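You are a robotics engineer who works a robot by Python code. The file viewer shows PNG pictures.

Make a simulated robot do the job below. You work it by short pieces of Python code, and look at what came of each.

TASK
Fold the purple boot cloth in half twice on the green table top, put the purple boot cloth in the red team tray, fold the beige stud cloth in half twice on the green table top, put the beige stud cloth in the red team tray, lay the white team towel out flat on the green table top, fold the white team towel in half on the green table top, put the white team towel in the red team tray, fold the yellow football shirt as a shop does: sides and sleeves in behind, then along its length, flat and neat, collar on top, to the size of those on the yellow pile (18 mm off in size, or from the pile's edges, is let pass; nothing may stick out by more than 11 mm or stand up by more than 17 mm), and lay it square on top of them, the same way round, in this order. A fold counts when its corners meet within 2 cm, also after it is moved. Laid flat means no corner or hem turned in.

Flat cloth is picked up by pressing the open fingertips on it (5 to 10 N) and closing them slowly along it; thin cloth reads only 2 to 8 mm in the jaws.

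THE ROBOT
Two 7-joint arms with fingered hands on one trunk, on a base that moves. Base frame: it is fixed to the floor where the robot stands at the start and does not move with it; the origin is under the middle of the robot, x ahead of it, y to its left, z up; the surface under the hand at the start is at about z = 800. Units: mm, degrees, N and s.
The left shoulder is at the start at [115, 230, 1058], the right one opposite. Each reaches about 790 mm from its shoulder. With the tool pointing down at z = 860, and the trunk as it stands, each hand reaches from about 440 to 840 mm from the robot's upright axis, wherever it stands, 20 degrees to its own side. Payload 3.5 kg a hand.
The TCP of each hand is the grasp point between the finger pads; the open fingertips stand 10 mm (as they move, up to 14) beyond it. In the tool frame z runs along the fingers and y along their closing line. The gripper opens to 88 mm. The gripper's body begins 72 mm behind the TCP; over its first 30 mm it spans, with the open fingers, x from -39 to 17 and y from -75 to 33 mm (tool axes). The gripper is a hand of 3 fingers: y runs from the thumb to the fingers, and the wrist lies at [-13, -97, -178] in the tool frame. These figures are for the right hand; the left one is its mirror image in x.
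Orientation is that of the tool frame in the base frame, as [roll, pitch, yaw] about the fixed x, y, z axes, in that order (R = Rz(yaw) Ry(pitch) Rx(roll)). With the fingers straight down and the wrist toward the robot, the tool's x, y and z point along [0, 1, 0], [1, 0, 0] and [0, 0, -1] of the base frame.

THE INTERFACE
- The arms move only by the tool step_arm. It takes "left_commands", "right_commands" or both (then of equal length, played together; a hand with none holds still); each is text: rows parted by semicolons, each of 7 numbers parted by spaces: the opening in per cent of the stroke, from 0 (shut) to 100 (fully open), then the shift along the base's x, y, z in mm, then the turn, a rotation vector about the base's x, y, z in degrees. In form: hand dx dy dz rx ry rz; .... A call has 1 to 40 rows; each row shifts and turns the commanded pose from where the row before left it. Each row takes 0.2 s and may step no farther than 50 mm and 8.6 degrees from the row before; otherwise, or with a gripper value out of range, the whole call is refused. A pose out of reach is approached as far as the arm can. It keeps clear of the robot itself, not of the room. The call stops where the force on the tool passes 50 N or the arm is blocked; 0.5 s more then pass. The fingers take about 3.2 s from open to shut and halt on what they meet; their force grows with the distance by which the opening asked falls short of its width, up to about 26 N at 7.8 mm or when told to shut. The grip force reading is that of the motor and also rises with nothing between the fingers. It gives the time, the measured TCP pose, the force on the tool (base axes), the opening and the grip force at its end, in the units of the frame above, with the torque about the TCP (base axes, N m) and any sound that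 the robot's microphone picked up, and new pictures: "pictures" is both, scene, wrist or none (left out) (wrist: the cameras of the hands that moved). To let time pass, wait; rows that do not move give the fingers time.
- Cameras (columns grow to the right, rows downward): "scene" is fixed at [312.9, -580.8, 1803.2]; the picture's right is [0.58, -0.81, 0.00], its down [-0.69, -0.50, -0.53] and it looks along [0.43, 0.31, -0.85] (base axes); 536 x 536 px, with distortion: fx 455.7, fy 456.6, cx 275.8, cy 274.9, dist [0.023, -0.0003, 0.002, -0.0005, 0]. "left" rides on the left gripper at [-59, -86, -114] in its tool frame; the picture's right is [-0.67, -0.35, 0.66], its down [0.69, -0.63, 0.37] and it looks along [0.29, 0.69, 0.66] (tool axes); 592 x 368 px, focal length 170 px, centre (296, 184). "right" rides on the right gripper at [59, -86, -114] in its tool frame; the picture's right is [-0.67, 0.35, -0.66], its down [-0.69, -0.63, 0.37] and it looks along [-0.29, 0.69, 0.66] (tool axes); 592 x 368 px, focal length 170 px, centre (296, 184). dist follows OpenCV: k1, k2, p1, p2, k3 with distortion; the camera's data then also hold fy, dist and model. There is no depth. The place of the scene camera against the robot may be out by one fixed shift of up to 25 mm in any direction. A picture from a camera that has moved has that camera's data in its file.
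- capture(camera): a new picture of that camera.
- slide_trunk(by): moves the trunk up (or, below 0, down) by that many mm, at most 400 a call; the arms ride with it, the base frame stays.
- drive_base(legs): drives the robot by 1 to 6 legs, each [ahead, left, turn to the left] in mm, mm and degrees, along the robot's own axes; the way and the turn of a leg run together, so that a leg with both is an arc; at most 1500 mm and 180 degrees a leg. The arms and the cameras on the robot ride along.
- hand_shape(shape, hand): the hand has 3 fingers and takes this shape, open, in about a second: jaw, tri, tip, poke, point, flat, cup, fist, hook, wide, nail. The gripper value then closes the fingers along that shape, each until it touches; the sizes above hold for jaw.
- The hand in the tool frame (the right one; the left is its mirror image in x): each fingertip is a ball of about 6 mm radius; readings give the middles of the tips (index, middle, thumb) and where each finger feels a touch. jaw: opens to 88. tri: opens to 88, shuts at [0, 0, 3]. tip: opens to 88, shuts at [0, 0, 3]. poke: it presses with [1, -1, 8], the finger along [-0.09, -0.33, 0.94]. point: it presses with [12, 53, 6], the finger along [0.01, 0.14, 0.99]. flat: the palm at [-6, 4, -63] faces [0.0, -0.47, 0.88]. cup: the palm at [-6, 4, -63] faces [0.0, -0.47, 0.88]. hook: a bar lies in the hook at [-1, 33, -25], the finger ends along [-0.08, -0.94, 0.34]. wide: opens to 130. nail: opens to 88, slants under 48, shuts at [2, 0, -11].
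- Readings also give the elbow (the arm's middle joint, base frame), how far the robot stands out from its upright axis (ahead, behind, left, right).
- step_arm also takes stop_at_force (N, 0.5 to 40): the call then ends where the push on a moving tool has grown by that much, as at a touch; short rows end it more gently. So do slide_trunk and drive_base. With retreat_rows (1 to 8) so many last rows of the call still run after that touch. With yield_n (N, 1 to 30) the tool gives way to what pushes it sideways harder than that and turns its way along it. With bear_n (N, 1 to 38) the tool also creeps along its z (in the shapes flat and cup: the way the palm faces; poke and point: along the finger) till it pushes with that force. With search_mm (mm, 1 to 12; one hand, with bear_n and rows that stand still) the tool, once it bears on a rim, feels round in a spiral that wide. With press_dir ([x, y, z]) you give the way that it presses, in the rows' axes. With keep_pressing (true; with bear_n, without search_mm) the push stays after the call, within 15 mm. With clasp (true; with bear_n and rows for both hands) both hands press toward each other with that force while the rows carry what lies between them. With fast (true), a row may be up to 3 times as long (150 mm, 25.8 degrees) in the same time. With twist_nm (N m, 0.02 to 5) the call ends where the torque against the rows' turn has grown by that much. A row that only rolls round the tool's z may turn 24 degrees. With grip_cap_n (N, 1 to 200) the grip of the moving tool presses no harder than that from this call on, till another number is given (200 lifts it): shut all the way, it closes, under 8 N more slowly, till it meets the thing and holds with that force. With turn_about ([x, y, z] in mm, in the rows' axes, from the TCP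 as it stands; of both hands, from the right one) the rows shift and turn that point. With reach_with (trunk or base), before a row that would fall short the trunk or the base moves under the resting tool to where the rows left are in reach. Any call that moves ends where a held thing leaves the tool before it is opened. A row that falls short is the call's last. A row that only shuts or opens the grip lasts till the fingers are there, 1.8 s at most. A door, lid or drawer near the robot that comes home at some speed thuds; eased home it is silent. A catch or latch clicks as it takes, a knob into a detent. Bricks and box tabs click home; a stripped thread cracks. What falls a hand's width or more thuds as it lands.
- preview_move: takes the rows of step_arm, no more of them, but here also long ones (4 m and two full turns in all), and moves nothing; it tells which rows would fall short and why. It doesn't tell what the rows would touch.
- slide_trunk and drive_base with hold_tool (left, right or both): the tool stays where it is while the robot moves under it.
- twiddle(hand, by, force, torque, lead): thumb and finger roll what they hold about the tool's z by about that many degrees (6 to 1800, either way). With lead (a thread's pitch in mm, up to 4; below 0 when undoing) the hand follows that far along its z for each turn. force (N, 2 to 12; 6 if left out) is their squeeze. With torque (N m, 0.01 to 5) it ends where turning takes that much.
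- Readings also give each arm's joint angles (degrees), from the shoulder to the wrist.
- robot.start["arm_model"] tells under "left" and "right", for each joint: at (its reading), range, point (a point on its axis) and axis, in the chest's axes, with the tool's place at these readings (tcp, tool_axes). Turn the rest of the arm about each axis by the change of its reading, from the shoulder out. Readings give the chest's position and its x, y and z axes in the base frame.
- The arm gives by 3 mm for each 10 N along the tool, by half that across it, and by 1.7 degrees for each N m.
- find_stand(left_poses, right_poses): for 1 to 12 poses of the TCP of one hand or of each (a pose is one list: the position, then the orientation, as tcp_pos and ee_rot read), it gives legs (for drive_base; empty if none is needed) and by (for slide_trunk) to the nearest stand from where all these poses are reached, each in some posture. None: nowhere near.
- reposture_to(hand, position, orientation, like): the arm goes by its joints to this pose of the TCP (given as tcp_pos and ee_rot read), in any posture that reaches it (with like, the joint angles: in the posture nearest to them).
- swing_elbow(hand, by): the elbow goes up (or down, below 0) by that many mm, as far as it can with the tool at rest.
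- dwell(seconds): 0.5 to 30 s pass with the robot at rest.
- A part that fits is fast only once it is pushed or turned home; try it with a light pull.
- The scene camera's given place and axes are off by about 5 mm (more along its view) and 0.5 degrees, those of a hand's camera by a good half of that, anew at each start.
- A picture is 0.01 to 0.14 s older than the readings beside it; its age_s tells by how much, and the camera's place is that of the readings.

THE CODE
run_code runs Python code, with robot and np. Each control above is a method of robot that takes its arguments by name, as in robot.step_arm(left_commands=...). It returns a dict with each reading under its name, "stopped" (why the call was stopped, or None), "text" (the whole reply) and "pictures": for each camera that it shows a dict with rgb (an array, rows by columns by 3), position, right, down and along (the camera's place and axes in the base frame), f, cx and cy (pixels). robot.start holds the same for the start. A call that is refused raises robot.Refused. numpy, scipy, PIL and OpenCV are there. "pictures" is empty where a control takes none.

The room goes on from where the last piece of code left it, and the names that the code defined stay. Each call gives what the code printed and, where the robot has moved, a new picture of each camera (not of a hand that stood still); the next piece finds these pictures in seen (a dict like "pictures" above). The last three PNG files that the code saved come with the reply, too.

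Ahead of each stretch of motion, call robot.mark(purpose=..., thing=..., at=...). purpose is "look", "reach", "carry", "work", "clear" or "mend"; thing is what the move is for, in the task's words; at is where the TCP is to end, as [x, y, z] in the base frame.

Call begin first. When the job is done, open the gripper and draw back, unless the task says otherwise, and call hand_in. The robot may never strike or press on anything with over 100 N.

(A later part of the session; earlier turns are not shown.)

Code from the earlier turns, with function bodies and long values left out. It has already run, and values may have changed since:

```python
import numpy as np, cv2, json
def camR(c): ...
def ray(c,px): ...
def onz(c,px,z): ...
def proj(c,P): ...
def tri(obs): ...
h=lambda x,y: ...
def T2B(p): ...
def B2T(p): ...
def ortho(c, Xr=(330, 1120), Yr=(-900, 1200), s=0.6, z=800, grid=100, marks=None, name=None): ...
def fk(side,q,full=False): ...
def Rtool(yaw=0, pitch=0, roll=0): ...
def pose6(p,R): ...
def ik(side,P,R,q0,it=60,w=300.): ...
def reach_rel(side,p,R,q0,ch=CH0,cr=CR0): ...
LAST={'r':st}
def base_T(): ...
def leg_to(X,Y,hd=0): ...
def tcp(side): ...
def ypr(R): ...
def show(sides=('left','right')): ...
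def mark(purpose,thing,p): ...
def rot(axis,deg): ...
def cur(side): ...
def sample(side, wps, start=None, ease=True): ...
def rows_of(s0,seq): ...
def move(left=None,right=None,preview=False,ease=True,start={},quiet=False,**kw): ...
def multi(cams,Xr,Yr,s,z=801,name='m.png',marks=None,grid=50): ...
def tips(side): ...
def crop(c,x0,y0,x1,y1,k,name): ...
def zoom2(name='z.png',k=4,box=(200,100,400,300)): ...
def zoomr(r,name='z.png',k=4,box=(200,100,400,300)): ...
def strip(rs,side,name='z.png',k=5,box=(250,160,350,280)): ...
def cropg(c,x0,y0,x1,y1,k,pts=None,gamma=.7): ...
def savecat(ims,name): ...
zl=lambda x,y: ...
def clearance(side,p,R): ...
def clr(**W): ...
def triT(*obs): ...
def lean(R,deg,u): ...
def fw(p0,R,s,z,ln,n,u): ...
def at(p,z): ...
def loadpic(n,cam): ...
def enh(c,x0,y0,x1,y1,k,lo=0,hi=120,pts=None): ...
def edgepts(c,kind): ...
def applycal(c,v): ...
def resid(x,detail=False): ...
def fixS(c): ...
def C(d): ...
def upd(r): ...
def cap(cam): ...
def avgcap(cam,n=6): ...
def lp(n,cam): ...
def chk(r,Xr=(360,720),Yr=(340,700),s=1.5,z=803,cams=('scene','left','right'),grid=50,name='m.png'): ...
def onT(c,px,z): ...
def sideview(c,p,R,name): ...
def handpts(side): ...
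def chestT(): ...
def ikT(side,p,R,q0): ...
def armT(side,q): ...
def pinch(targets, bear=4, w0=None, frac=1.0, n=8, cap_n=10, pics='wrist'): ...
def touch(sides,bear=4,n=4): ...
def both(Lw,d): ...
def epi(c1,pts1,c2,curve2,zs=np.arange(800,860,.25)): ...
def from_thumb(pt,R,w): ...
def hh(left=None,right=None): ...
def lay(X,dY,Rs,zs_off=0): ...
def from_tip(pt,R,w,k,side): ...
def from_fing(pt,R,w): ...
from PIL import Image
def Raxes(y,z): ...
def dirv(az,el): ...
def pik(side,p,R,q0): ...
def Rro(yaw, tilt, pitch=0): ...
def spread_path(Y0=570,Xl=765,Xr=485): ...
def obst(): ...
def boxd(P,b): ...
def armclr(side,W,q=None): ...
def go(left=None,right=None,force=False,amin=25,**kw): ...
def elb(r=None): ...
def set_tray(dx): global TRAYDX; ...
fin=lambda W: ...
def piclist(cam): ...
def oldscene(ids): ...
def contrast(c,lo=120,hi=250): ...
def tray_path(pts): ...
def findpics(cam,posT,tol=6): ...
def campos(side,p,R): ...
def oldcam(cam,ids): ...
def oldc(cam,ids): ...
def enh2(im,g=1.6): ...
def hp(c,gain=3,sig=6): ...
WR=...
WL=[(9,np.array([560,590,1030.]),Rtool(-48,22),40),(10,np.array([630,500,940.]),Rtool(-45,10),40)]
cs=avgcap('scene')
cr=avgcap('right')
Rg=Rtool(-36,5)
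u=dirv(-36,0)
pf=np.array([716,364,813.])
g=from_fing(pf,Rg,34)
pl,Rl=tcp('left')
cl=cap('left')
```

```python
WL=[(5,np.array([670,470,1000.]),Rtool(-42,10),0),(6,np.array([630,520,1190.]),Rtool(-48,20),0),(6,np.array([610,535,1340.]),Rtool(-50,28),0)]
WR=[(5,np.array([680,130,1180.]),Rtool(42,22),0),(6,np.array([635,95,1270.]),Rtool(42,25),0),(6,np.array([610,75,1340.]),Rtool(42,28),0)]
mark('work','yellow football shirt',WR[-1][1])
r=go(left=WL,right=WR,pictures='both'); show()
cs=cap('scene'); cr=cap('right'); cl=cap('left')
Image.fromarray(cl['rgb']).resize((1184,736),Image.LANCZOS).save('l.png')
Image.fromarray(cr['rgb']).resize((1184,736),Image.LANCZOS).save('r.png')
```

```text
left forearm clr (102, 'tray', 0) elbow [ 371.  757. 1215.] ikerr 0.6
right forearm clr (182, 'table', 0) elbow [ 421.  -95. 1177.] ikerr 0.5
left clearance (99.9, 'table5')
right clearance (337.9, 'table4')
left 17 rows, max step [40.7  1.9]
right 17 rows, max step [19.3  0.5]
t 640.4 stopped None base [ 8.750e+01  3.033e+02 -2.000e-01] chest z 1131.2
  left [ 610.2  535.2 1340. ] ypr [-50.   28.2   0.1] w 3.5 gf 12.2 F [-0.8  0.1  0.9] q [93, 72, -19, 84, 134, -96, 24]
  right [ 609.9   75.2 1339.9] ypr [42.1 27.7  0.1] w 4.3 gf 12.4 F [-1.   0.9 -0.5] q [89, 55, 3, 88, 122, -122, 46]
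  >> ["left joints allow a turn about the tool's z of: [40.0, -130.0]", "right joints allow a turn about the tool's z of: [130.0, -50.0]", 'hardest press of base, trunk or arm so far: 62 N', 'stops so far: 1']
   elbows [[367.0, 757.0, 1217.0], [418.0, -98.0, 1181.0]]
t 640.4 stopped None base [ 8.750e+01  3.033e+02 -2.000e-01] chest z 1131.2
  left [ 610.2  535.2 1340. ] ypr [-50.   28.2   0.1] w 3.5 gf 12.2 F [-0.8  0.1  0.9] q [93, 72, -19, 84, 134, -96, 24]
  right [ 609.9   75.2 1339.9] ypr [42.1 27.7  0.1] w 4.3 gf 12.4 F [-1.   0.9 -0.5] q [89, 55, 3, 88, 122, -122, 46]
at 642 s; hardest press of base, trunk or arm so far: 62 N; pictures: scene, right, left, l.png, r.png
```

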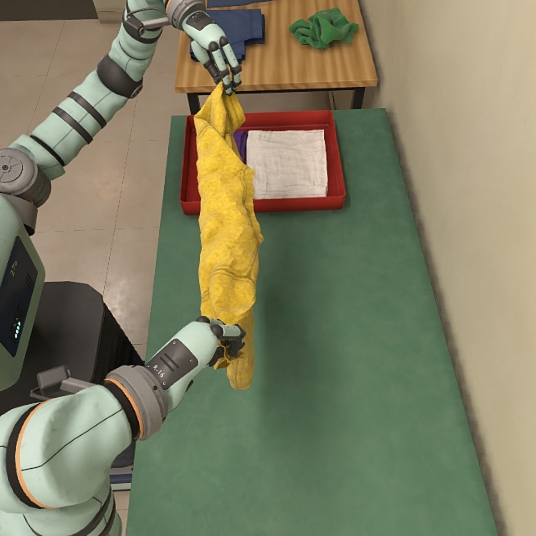

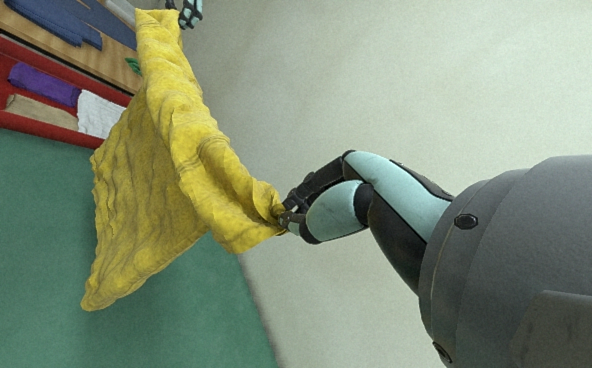

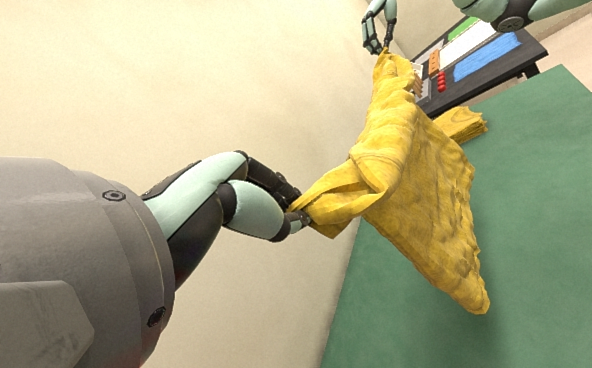

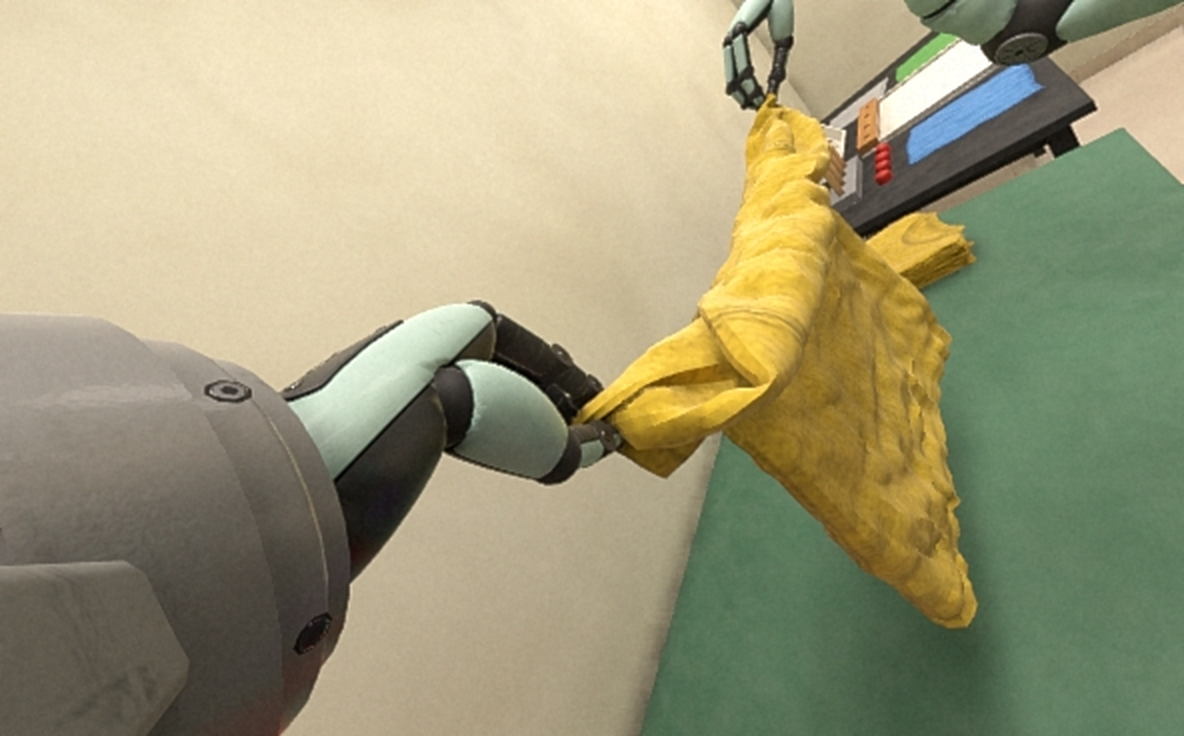

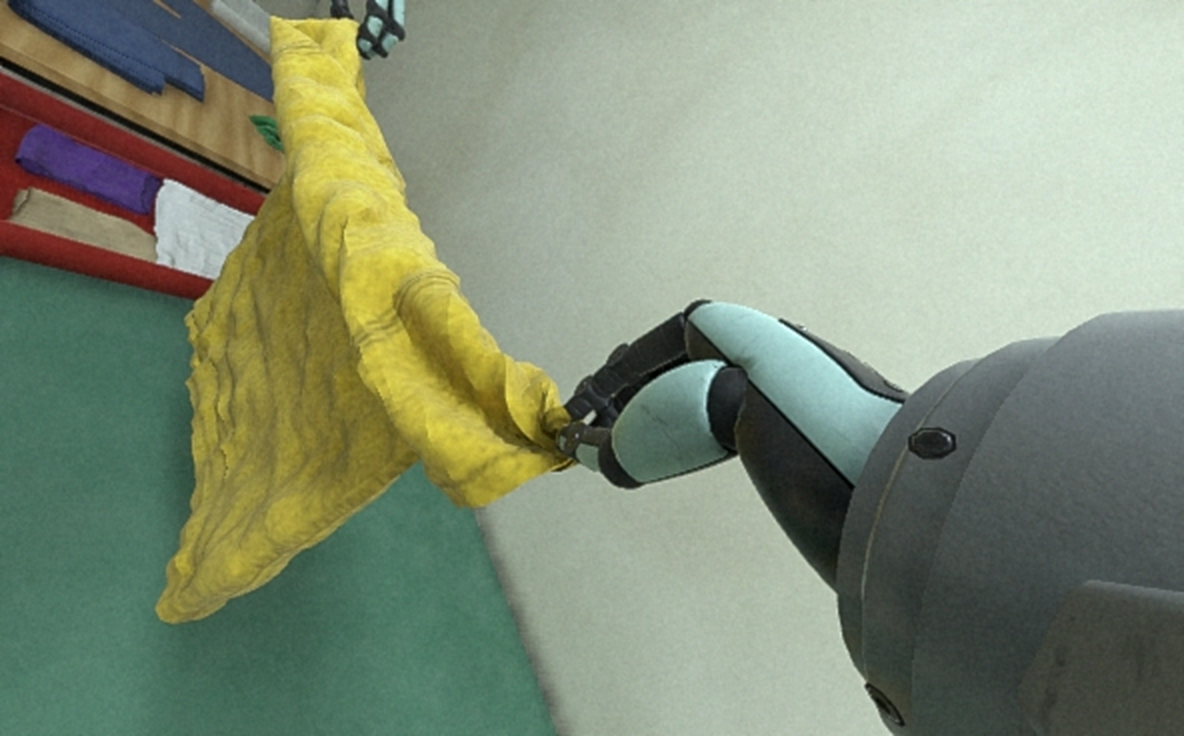

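```python
cs=avgcap('scene'); cr=avgcap('right'); cl=avgcap('left')
savecat([cropg(cl,280,30,500,325,4,gamma=1.0),cropg(cr,70,0,300,325,3,gamma=1.0)],'a.png')
savecat([cropg(cs,180,70,280,400,4,gamma=1.0)],'b.png')
print(triT((cl,(484,312)),(cr,(93,160))), triT((cr,(82,308)),(cl,(474,168)),(cs,(240,388))))
```

```text
([605.0, 475.5, 977.4], [[1.1, 0.3], [0.8, 0.0]]) ([594.7, 150.0, 975.3], [[4.7, 1.5], [-2.4, 1.7], [-5.2, -0.9]])
at 642 s; hardest press of base, trunk or arm so far: 62 N; pictures: a.png, b.png
```

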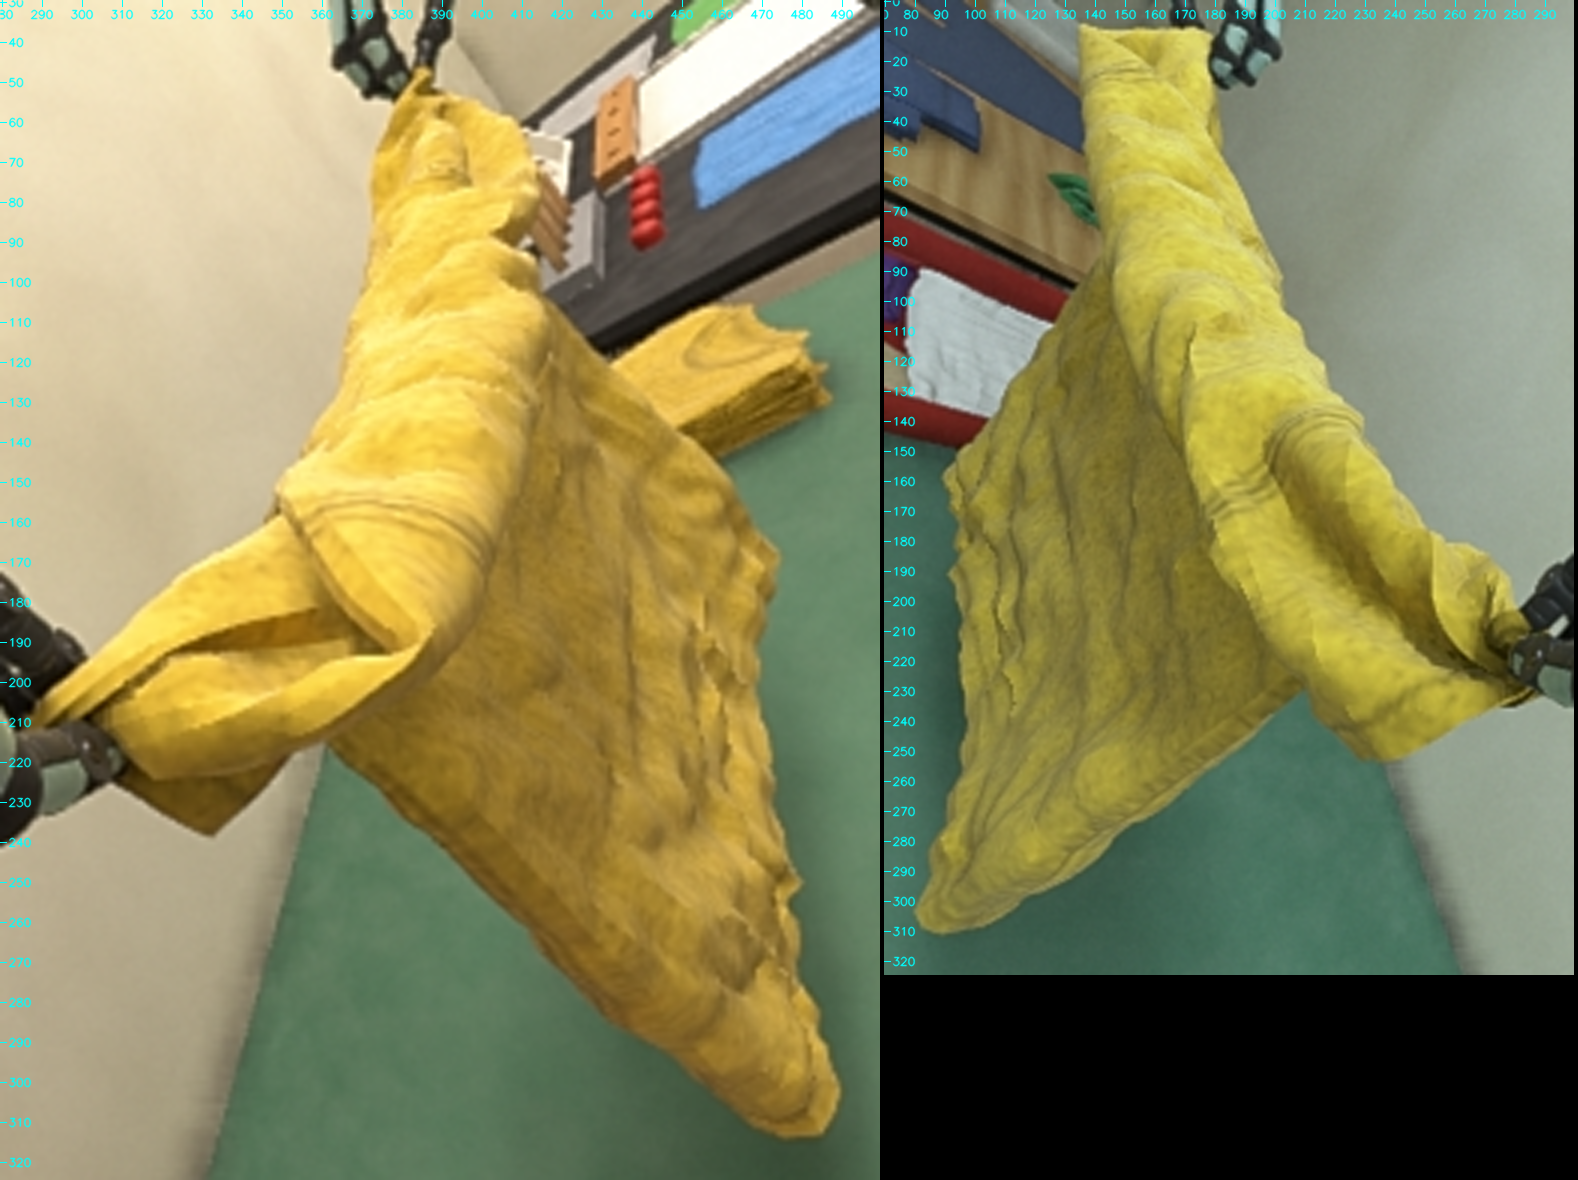

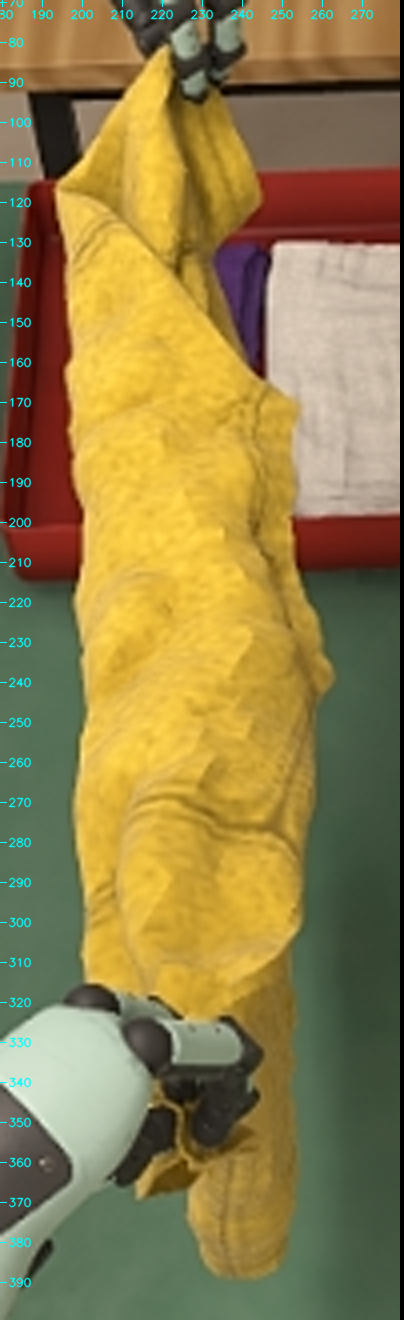

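```python
def cuff_path(pts):
    WL=[];WR=[]
    for n,X,z,yw,pt in pts:
        WL.append((n,np.array([X,538,z]),Rtool(-yw-5,pt),0)); WR.append((n,np.array([X,72,z]),Rtool(yw,pt),0))
    return WL,WR
P1=[(12,455,1200,58,25)]
P2=[(3,480,1165,58,25),(4,575,1095,54,24),(4,685,1010,50,24),(4,772,918,46,24),(3,810,868,44,24),(3,795,830,44,22)]
WL,WR=cuff_path(P1+P2)
print(armclr('left',WL),armclr('right',WR)); clr(left=WL,right=WR)
p=move(left=WL,right=WR,preview=True)
```

```text
((63, 'tray', 32), array([418., 636., 989.]), array([ 60.,  29.,  -7.,  37., 101., -67., -51.]), 0.9) ((82, 'pile', 32), array([415.,  34., 965.]), array([ 60.,  13.,  35.,  45.,  65., -81., -47.]), 1.0)
left clearance (43.2, 'table4')
right clearance (43.2, 'table4')
left 33 rows, max step [35.8  1.1]
right 33 rows, max step [35.8  1.3]
every row is in reach
left fingertips at the last pose, as now bent (base frame): [[909.0, -295.0, 829.0], [923.0, -294.0, 830.0], [915.0, -284.0, 827.0]]
right fingertips at the last pose, as now bent (base frame): [[561.0, -573.0, 830.0], [556.0, -588.0, 831.0], [548.0, -577.0, 828.0]]
at 642 s; hardest press of base, trunk or arm so far: 62 N; pictures: scene
```

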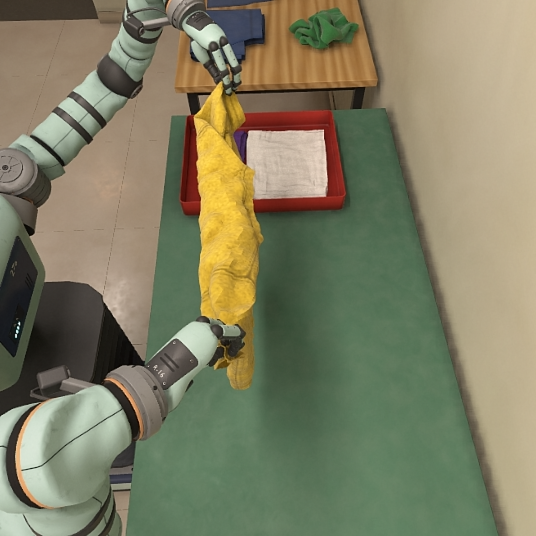

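```python
mark('work','yellow football shirt',[795,72,830])
WL,WR=cuff_path(P1); r=go(left=WL,right=WR,quiet=True)
WL,WR=cuff_path(P2[:5]); r=go(left=WL,right=WR,pictures='both'); show()
cs=avgcap('scene'); cr=avgcap('right'); cl=avgcap('left')
savecat([cropg(cs,150,220,400,480,4,gamma=1.0)],'a.png')
```

```text
left forearm clr (266, 'tray', 11) elbow [ 254.  834. 1115.] ikerr 1.0
right forearm clr (204, 'table', 11) elbow [ 338. -165. 1051.] ikerr 0.9
left clearance (377.1, 'trayR4')
right clearance (410.9, 'table4')
  >> ["left joints allow a turn about the tool's z of: [20.0, -140.0]", "right joints allow a turn about the tool's z of: [140.0, -30.0]", 'hardest press of base, trunk or arm so far: 62 N', 'stops so far: 1']
   elbows [[256.0, 831.0, 1111.0], [338.0, -168.0, 1053.0]]
left forearm clr (91, 'tray', 13) elbow [ 429.  632. 1011.] ikerr 0.8
right forearm clr (90, 'table', 9) elbow [427.  30. 985.] ikerr 0.8
left clearance (79.7, 'table4')
right clearance (79.7, 'table4')
left 18 rows, max step [35.8  1. ]
right 18 rows, max step [35.8  1. ]
t 649.5 stopped None base [ 8.750e+01  3.033e+02 -2.000e-01] chest z 1131.2
  left [809.8 538.3 867.7] ypr [-49.1  24.    0.3] w 3.5 gf 11.7 F [0.2 1.4 0.2] q [62, 30, -5, 39, 101, -70, -48]
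  right [810.7  71.6 867.7] ypr [44.1 23.5 -0.2] w 3.9 gf 12.1 F [-1.5 -0.4  0.5] q [62, 16, 31, 46, 68, -82, -43]
  >> ["left joints allow a turn about the tool's z of: [0.0, -140.0]", "right joints allow a turn about the tool's z of: [140.0, -10.0]", 'hardest press of base, trunk or arm so far: 62 N', 'stops so far: 1']
   elbows [[423.0, 637.0, 1003.0], [423.0, 26.0, 979.0]]
t 649.5 stopped None base [ 8.750e+01  3.033e+02 -2.000e-01] chest z 1131.2
  left [809.8 538.3 867.7] ypr [-49.1  24.    0.3] w 3.5 gf 11.7 F [0.2 1.4 0.2] q [62, 30, -5, 39, 101, -70, -48]
  right [810.7  71.6 867.7] ypr [44.1 23.5 -0.2] w 3.9 gf 12.1 F [-1.5 -0.4  0.5] q [62, 16, 31, 46, 68, -82, -43]
at 652 s; hardest press of base, trunk or arm so far: 62 N; pictures: scene, right, left, a.png
```

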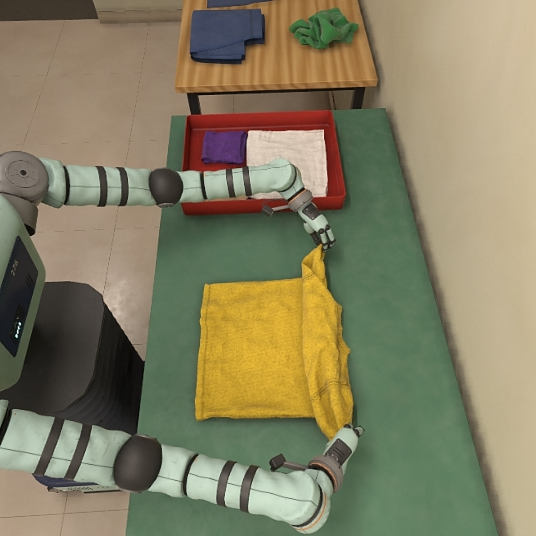

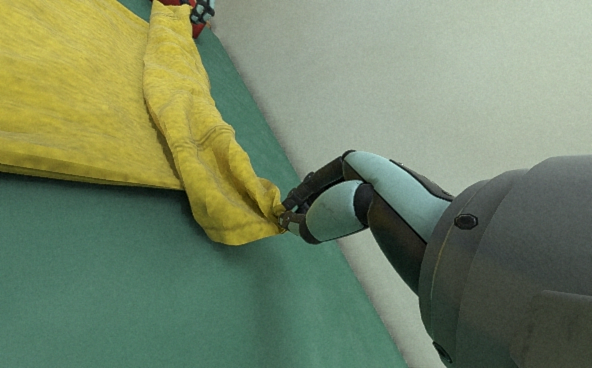

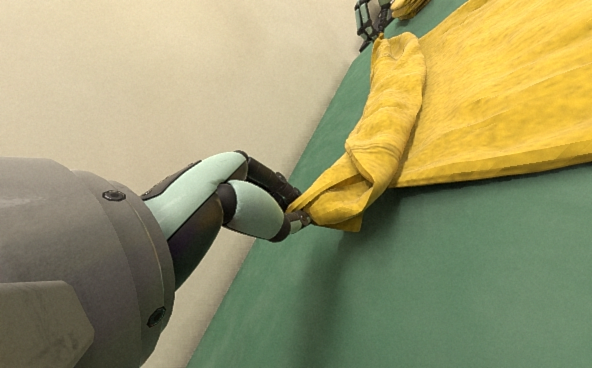

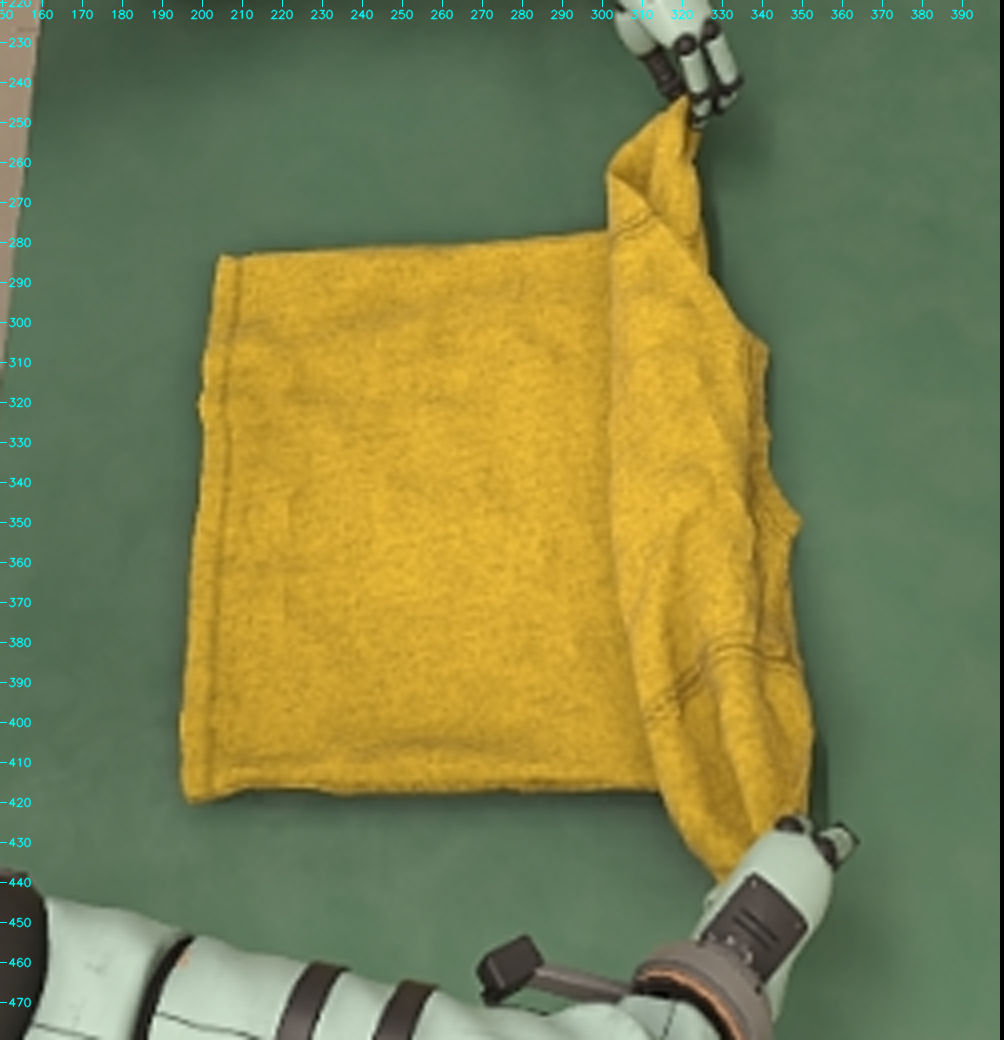

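```python
WL=[(4,np.array([795,545,826.]),Rtool(-49,22),0)]
WR=[(4,np.array([795,64,826.]),Rtool(44,22),0)]
r=go(left=WL,right=WR,quiet=True)
pl,Rl=tcp('left'); pr,Rr_=tcp('right')
ul=-dirv(-49,0); ur=-dirv(44,0)
mark('clear','yellow football shirt',pr+[0,0,90])
WL=[(5,pl+8*ul+[0,0,3],Rl,(8,36)),(4,pl+25*ul+[0,0,85],Rtool(-40,18),36)]
WR=[(5,pr+8*ur+[0,0,3],Rr_,(8,36)),(4,pr+25*ur+[0,0,85],Rtool(38,18),36)]
r=go(left=WL,right=WR,quiet=True,pictures='both'); show()
cs=avgcap('scene'); cr=avgcap('right'); cl=avgcap('left')
multi([cs],(450,920),(20,620),2.0,z=810)
savecat([cropg(cl,280,40,520,260,4,gamma=1.0),cropg(cr,70,40,310,260,4,gamma=1.0)],'a.png')
```

```text
left forearm clr (57, 'tray', 3) elbow [419. 636. 989.] ikerr 0.5
right forearm clr (74, 'pile', 3) elbow [415.  25. 965.] ikerr 0.5
left clearance (39.2, 'table4')
right clearance (39.2, 'table4')
  >> ["left joints allow a turn about the tool's z of: [0.0, -140.0]", "right joints allow a turn about the tool's z of: [140.0, -10.0]", 'hardest press of base, trunk or arm so far: 62 N', 'stops so far: 1']
   elbows [[415.0, 637.0, 987.0], [411.0, 23.0, 961.0]]
left forearm clr (57, 'tray', 1) elbow [394. 686. 989.] ikerr 0.7
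right forearm clr (69, 'pile', 4) elbow [409.  24. 957.] ikerr 0.5
left clearance (39.3, 'table4')
right clearance (39.6, 'table4')
  >> ["left joints allow a turn about the tool's z of: [40.0, -150.0]", "right joints allow a turn about the tool's z of: [150.0, -40.0]", 'hardest press of base, trunk or arm so far: 62 N', 'stops so far: 1']
   elbows [[390.0, 688.0, 989.0], [407.0, 28.0, 954.0]]
t 655.9 stopped None base [ 8.750e+01  3.033e+02 -2.000e-01] chest z 1131.4
  left [777.9 564.  911.1] ypr [-39.9  18.   -0.3] w 32.8 gf 0.0 F [-0.5  0.2 -1.8] q [54, 39, -10, 65, 91, -71, -16]
  right [776.7  46.6 911.4] ypr [38.  18.  -0.3] w 33.1 gf 0.1 F [-0.5 -0.3  0.8] q [57, 14, 30, 68, 65, -97, -20]
at 656 s; hardest press of base, trunk or arm so far: 62 N; pictures: scene, right, left, m.png, a.png
```

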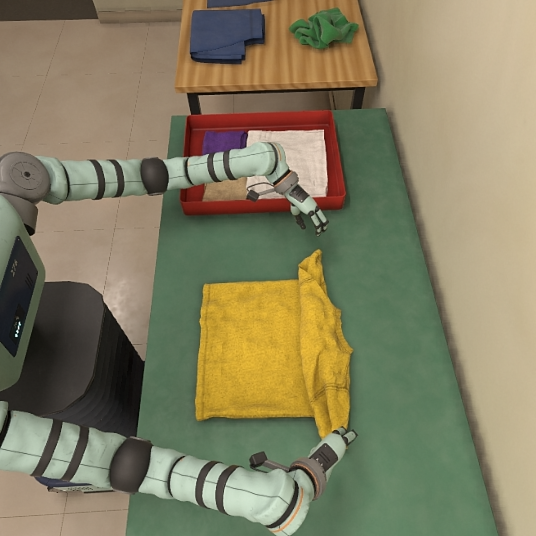

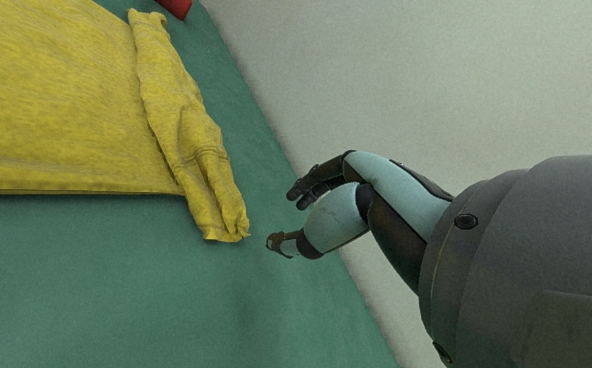

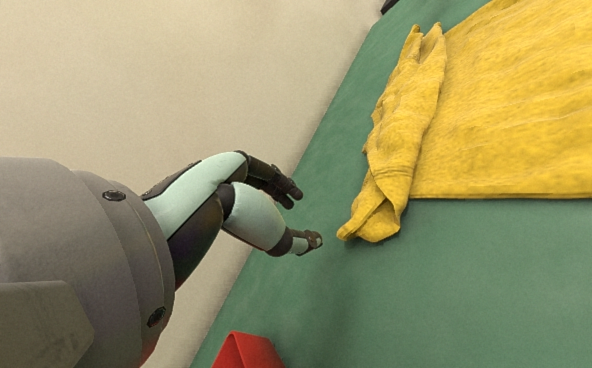

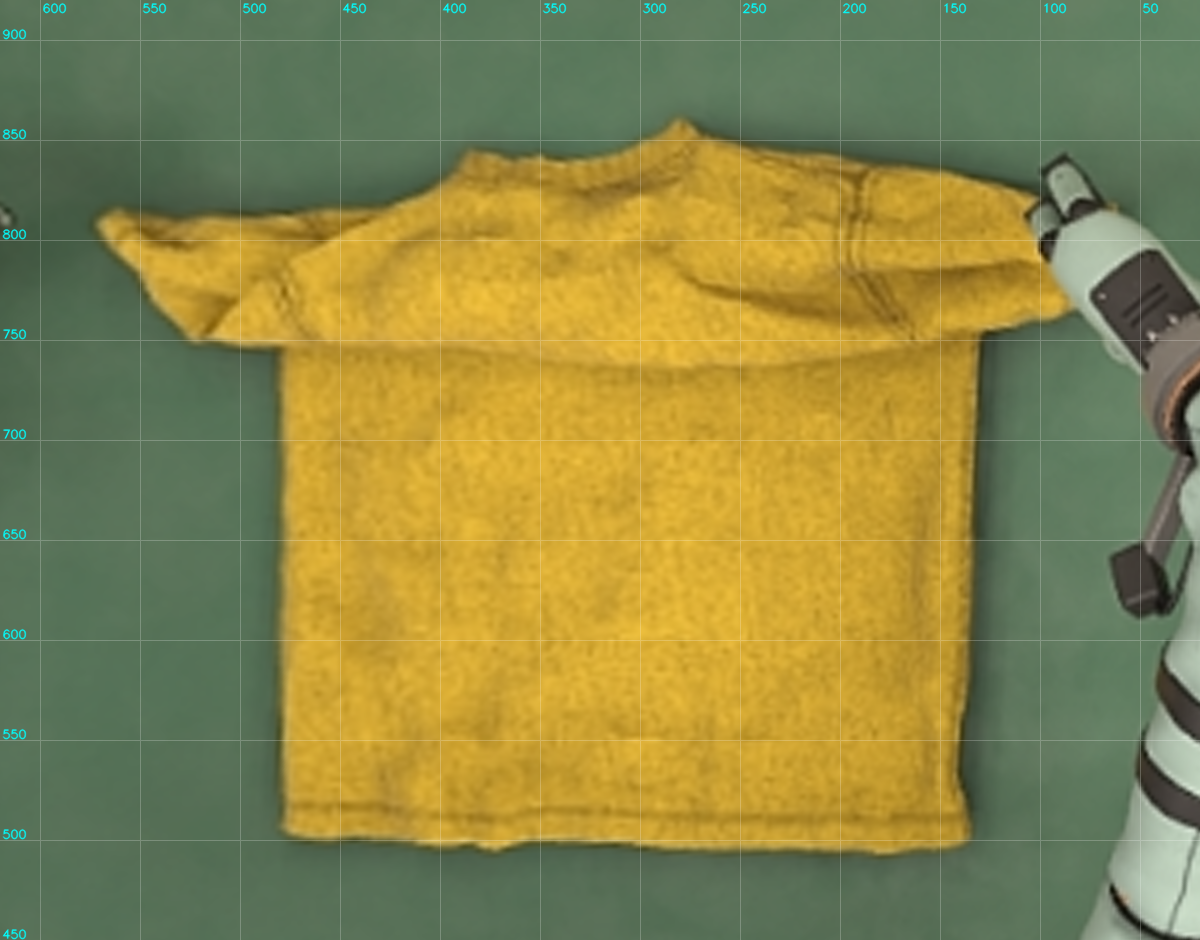

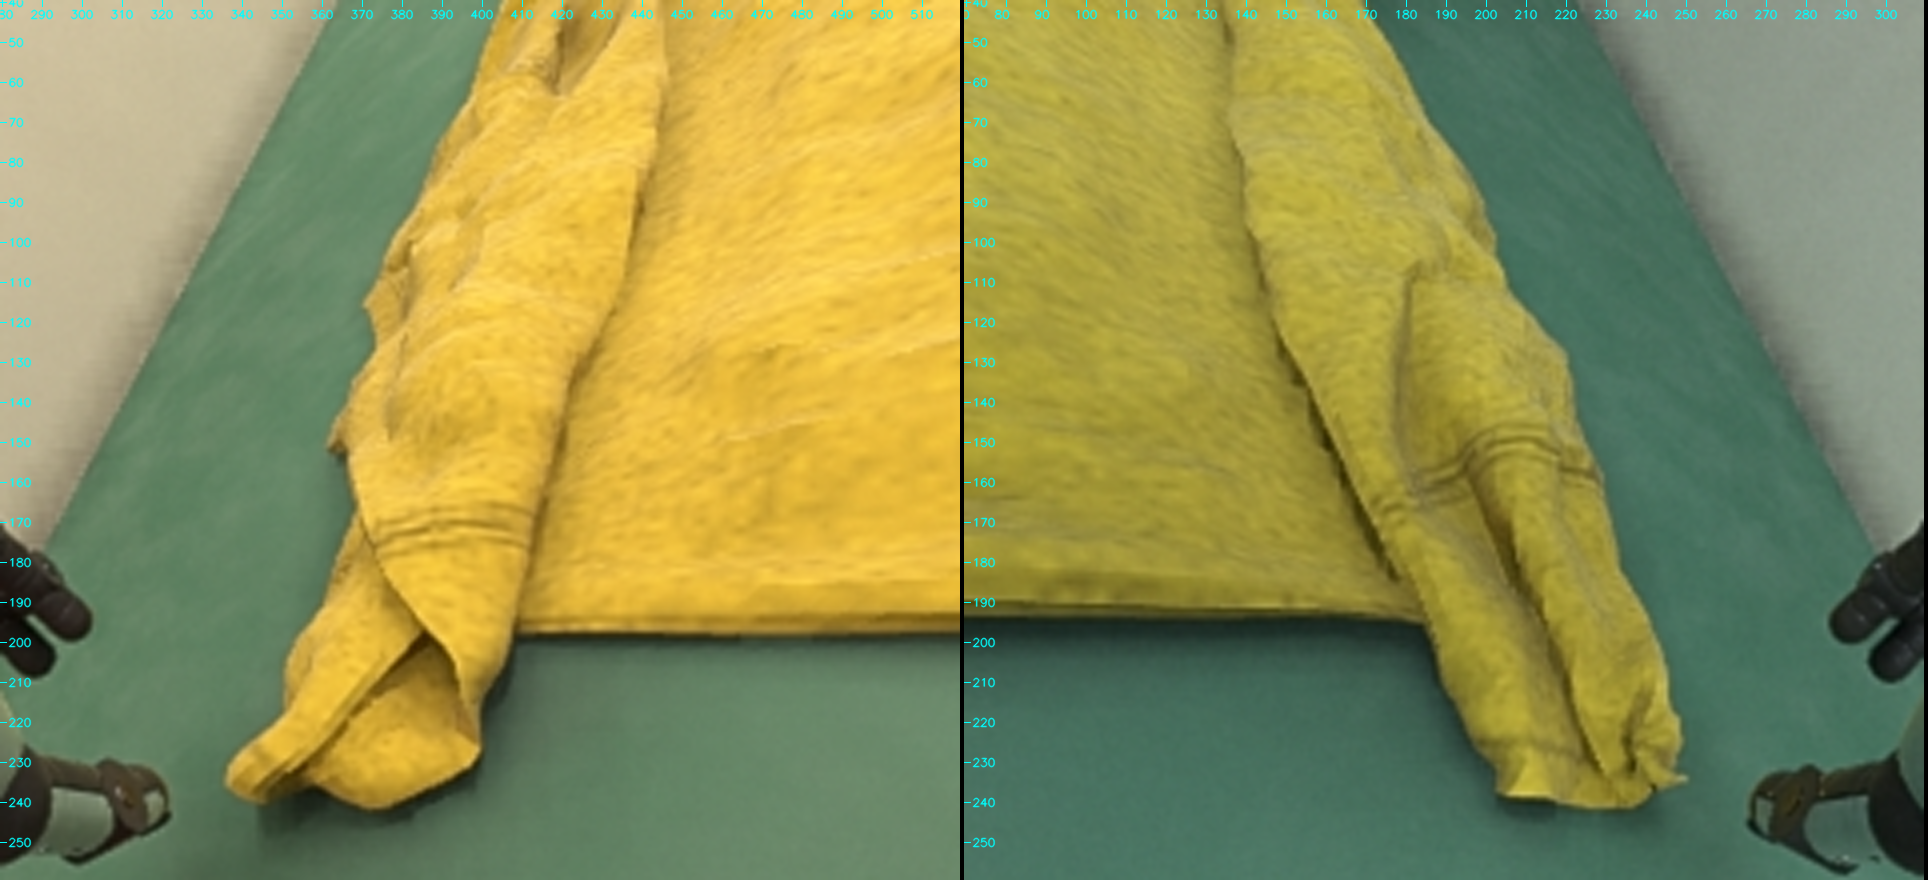

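```python
S=avgcap('scene',8); L=avgcap('left',4); Rr=avgcap('right',4)
multi([S],(380,960),(0,640),1.6,z=806,name='a.png')
savecat([cv2.resize(L['rgb'],None,fx=1.8,fy=1.8),cv2.resize(Rr['rgb'],None,fx=1.8,fy=1.8)],'b.png')
Image.fromarray(cv2.resize(S['rgb'],None,fx=2,fy=2,interpolation=cv2.INTER_CUBIC)).save('c.png')
show()
```

```text
t 655.9 stopped None base [ 8.750e+01  3.033e+02 -2.000e-01] chest z 1131.4
  left [777.9 564.  911.1] ypr [-39.9  18.   -0.3] w 32.8 gf 0.0 F [-0.5  0.2 -1.8] q [54, 39, -10, 65, 91, -71, -16]
  right [776.7  46.6 911.4] ypr [38.  18.  -0.3] w 33.1 gf 0.1 F [-0.5 -0.3  0.8] q [57, 14, 30, 68, 65, -97, -20]
at 656 s; hardest press of base, trunk or arm so far: 62 N; pictures: a.png, c.png
```

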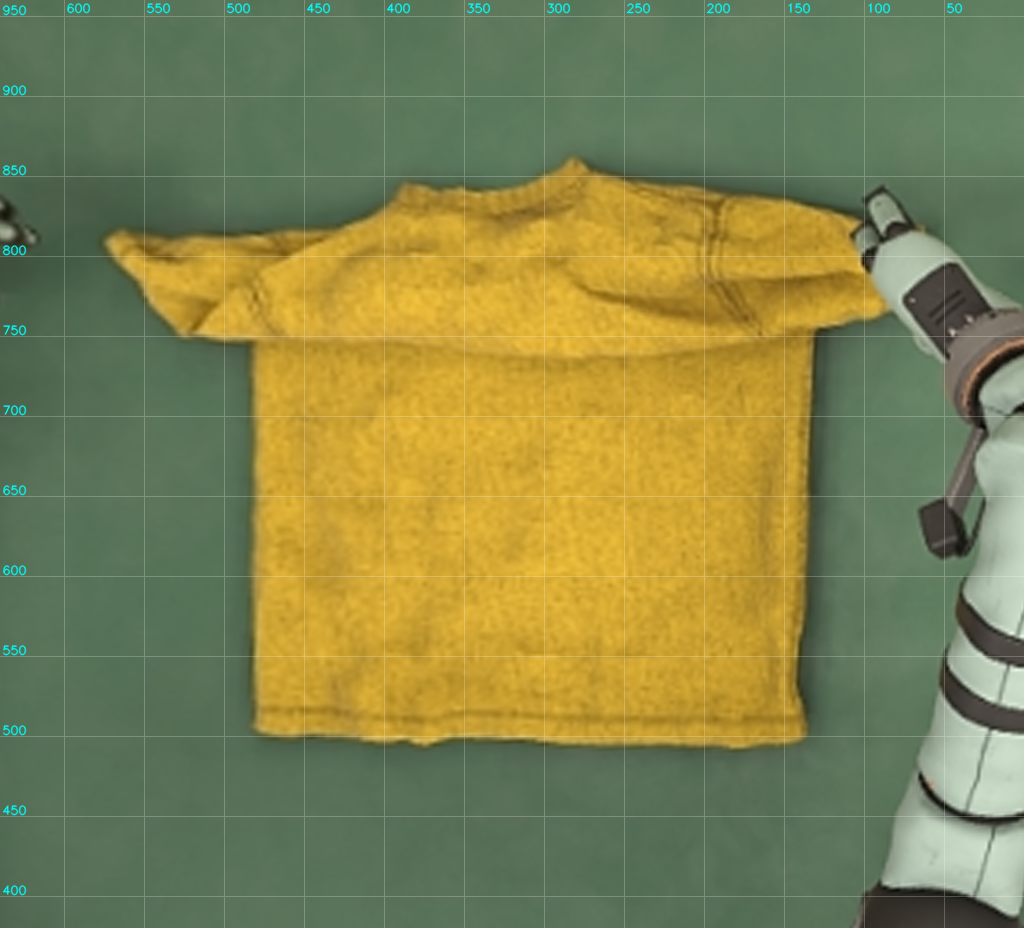

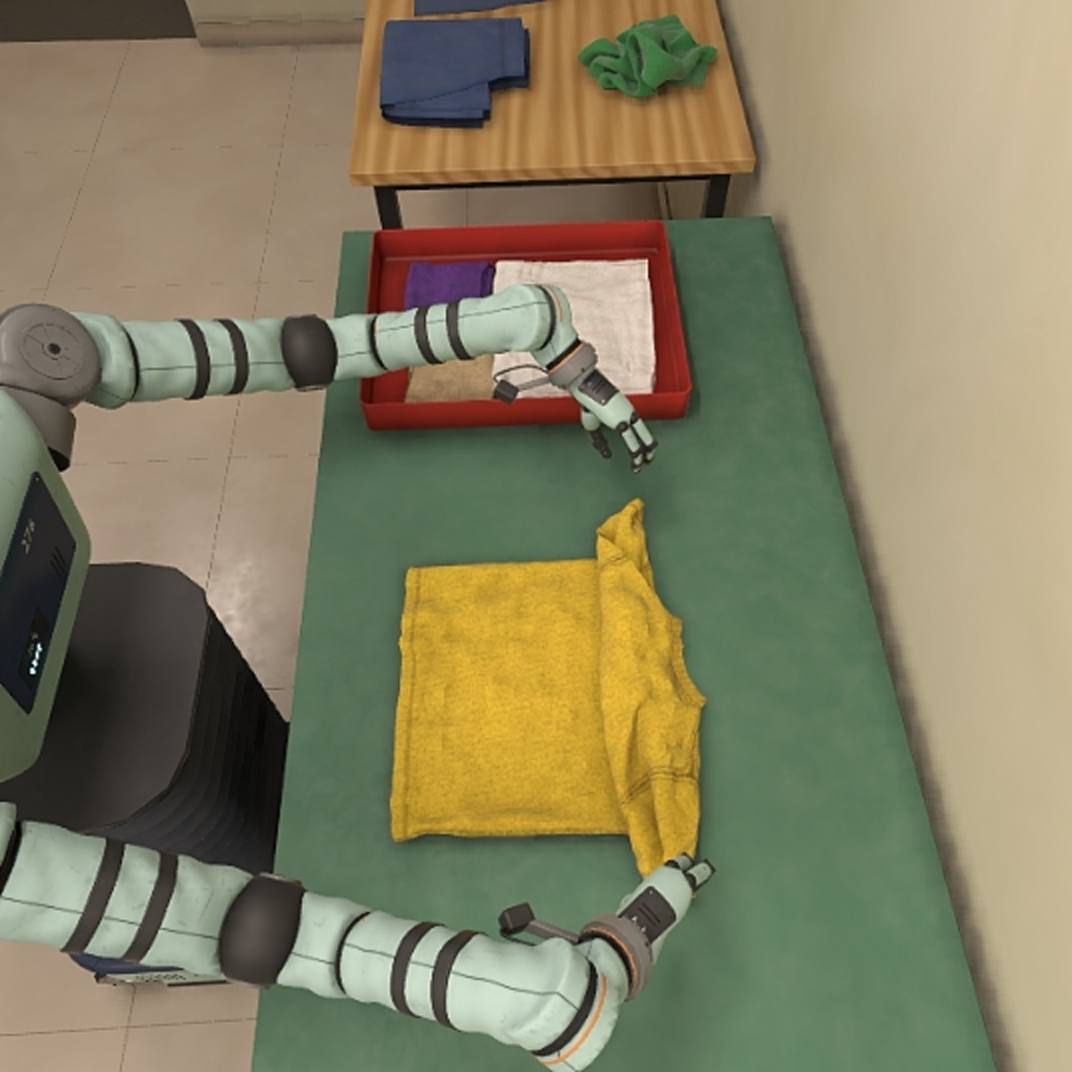

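View b.png

```text
The path b.png is not an absolute path, it should start with `/`. Maybe you meant /b.png?
```

```python
Image.fromarray(np.concatenate([cv2.resize(L['rgb'],None,fx=1.8,fy=1.8),cv2.resize(Rr['rgb'],None,fx=1.8,fy=1.8)],0)).save('a.png')
```

```text
at 656 s; hardest press of base, trunk or arm so far: 62 N; pictures: a.png
```

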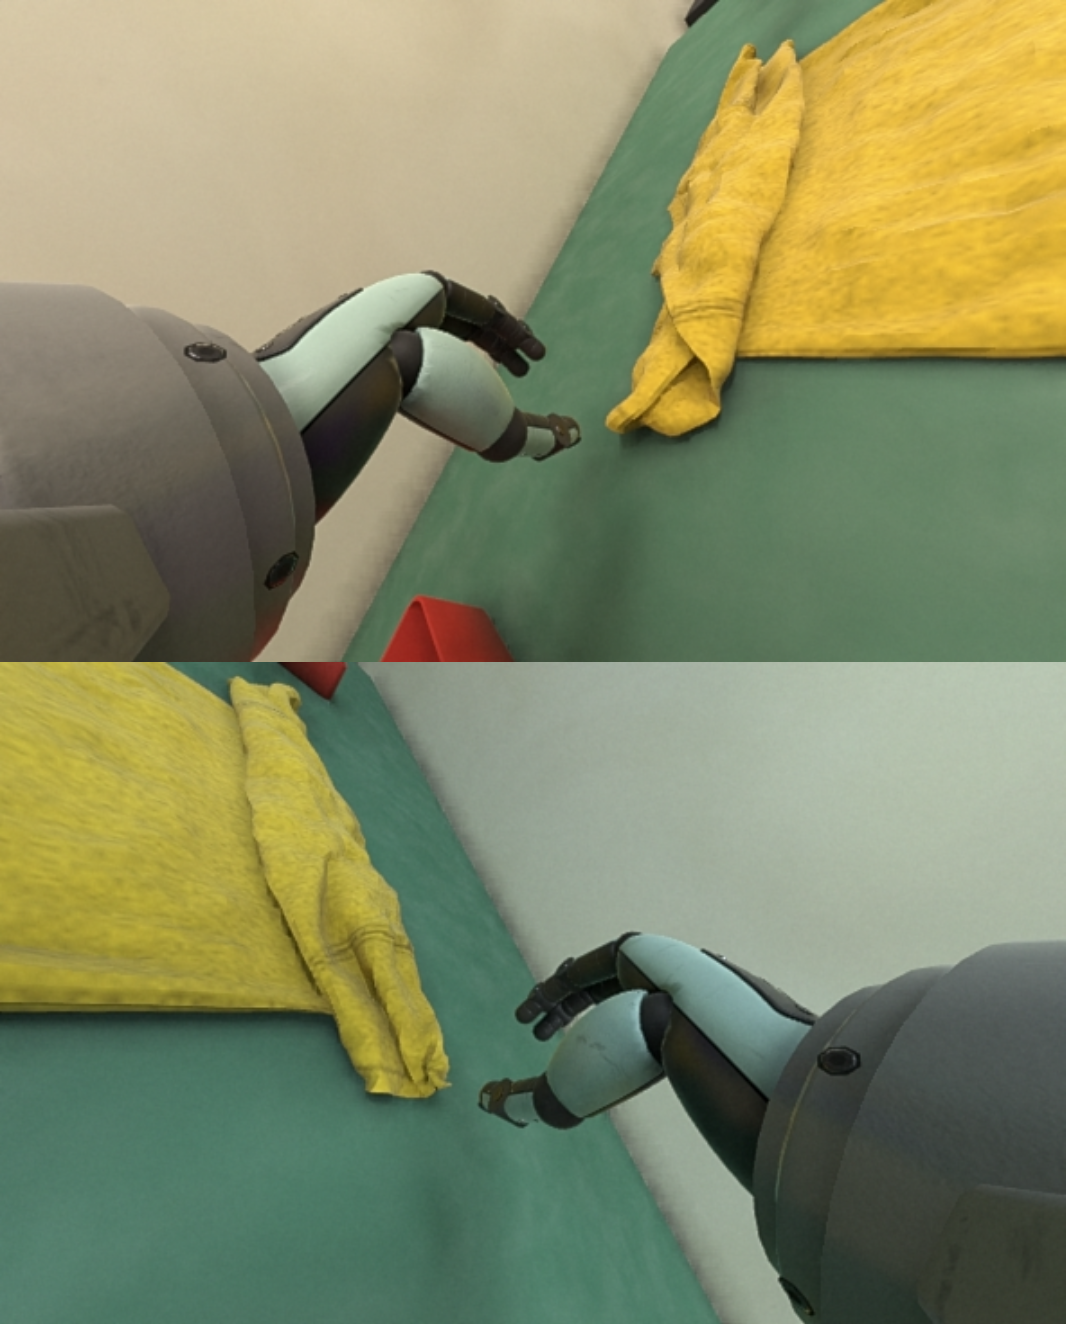

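```python
r=LAST['r']
for k,v in r.items():
    if any(t in k for t in('stands','chest','trunk','robot x')): print(k,':',v)
print(chestT())
for s in ('left','right'): print(s,np.round(armT(s,np.array(r[s+'_joint angles']))[2]))
```

```text
trunk travel left (down, up) : [-209.0, 246.0]
robot x, y, heading : [291.8, 120.3, -51.7]
stands out : [730.0, 260.0, 460.0, 410.0]
chest position : [309.9, 102.0, 1131.4]
chest axes : [[0.6135, -0.7726, -0.1634], [0.7831, 0.6219, -0.0003], [0.1019, -0.1277, 0.9866]]
hardest press of base, trunk or arm so far : 62 N
(array([ 113.0912539 ,  306.02676075, 1131.4       ]), array([[ 9.86555792e-01,  7.87199204e-04,  1.63373303e-01],
       [-8.24704037e-04,  1.00000230e+00,  2.52652085e-04],
       [-1.63400000e-01, -3.00000000e-04,  9.86600000e-01]]))
left [[ 149.  481. 1126.]
 [ 166.  546. 1131.]
 [ 228.  592. 1083.]
 [ 391.  689.  988.]
 [ 487.  696.  994.]
 [ 671.  671. 1052.]
 [ 705.  642. 1021.]]
right [[ 149.  135. 1126.]
 [ 167.   70. 1132.]
 [ 234.   60. 1072.]
 [ 408.   30.  954.]
 [ 499.    4.  969.]
 [ 665.  -51. 1054.]
 [ 700.  -24. 1023.]]
at 656 s; hardest press of base, trunk or arm so far: 62 N; pictures: none, as the robot has not moved
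```

```python
c0=C(robot.start['pictures'])['scene']
savecat([cropg(S,0,230,180,536,3,gamma=.5),cropg(c0,0,230,180,536,3,gamma=.5)],'a.png')
print(robot.start['stands out'])
```

```text
[600.0, 250.0, 290.0, 560.0]
at 656 s; hardest press of base, trunk or arm so far: 62 N; pictures: a.png
```

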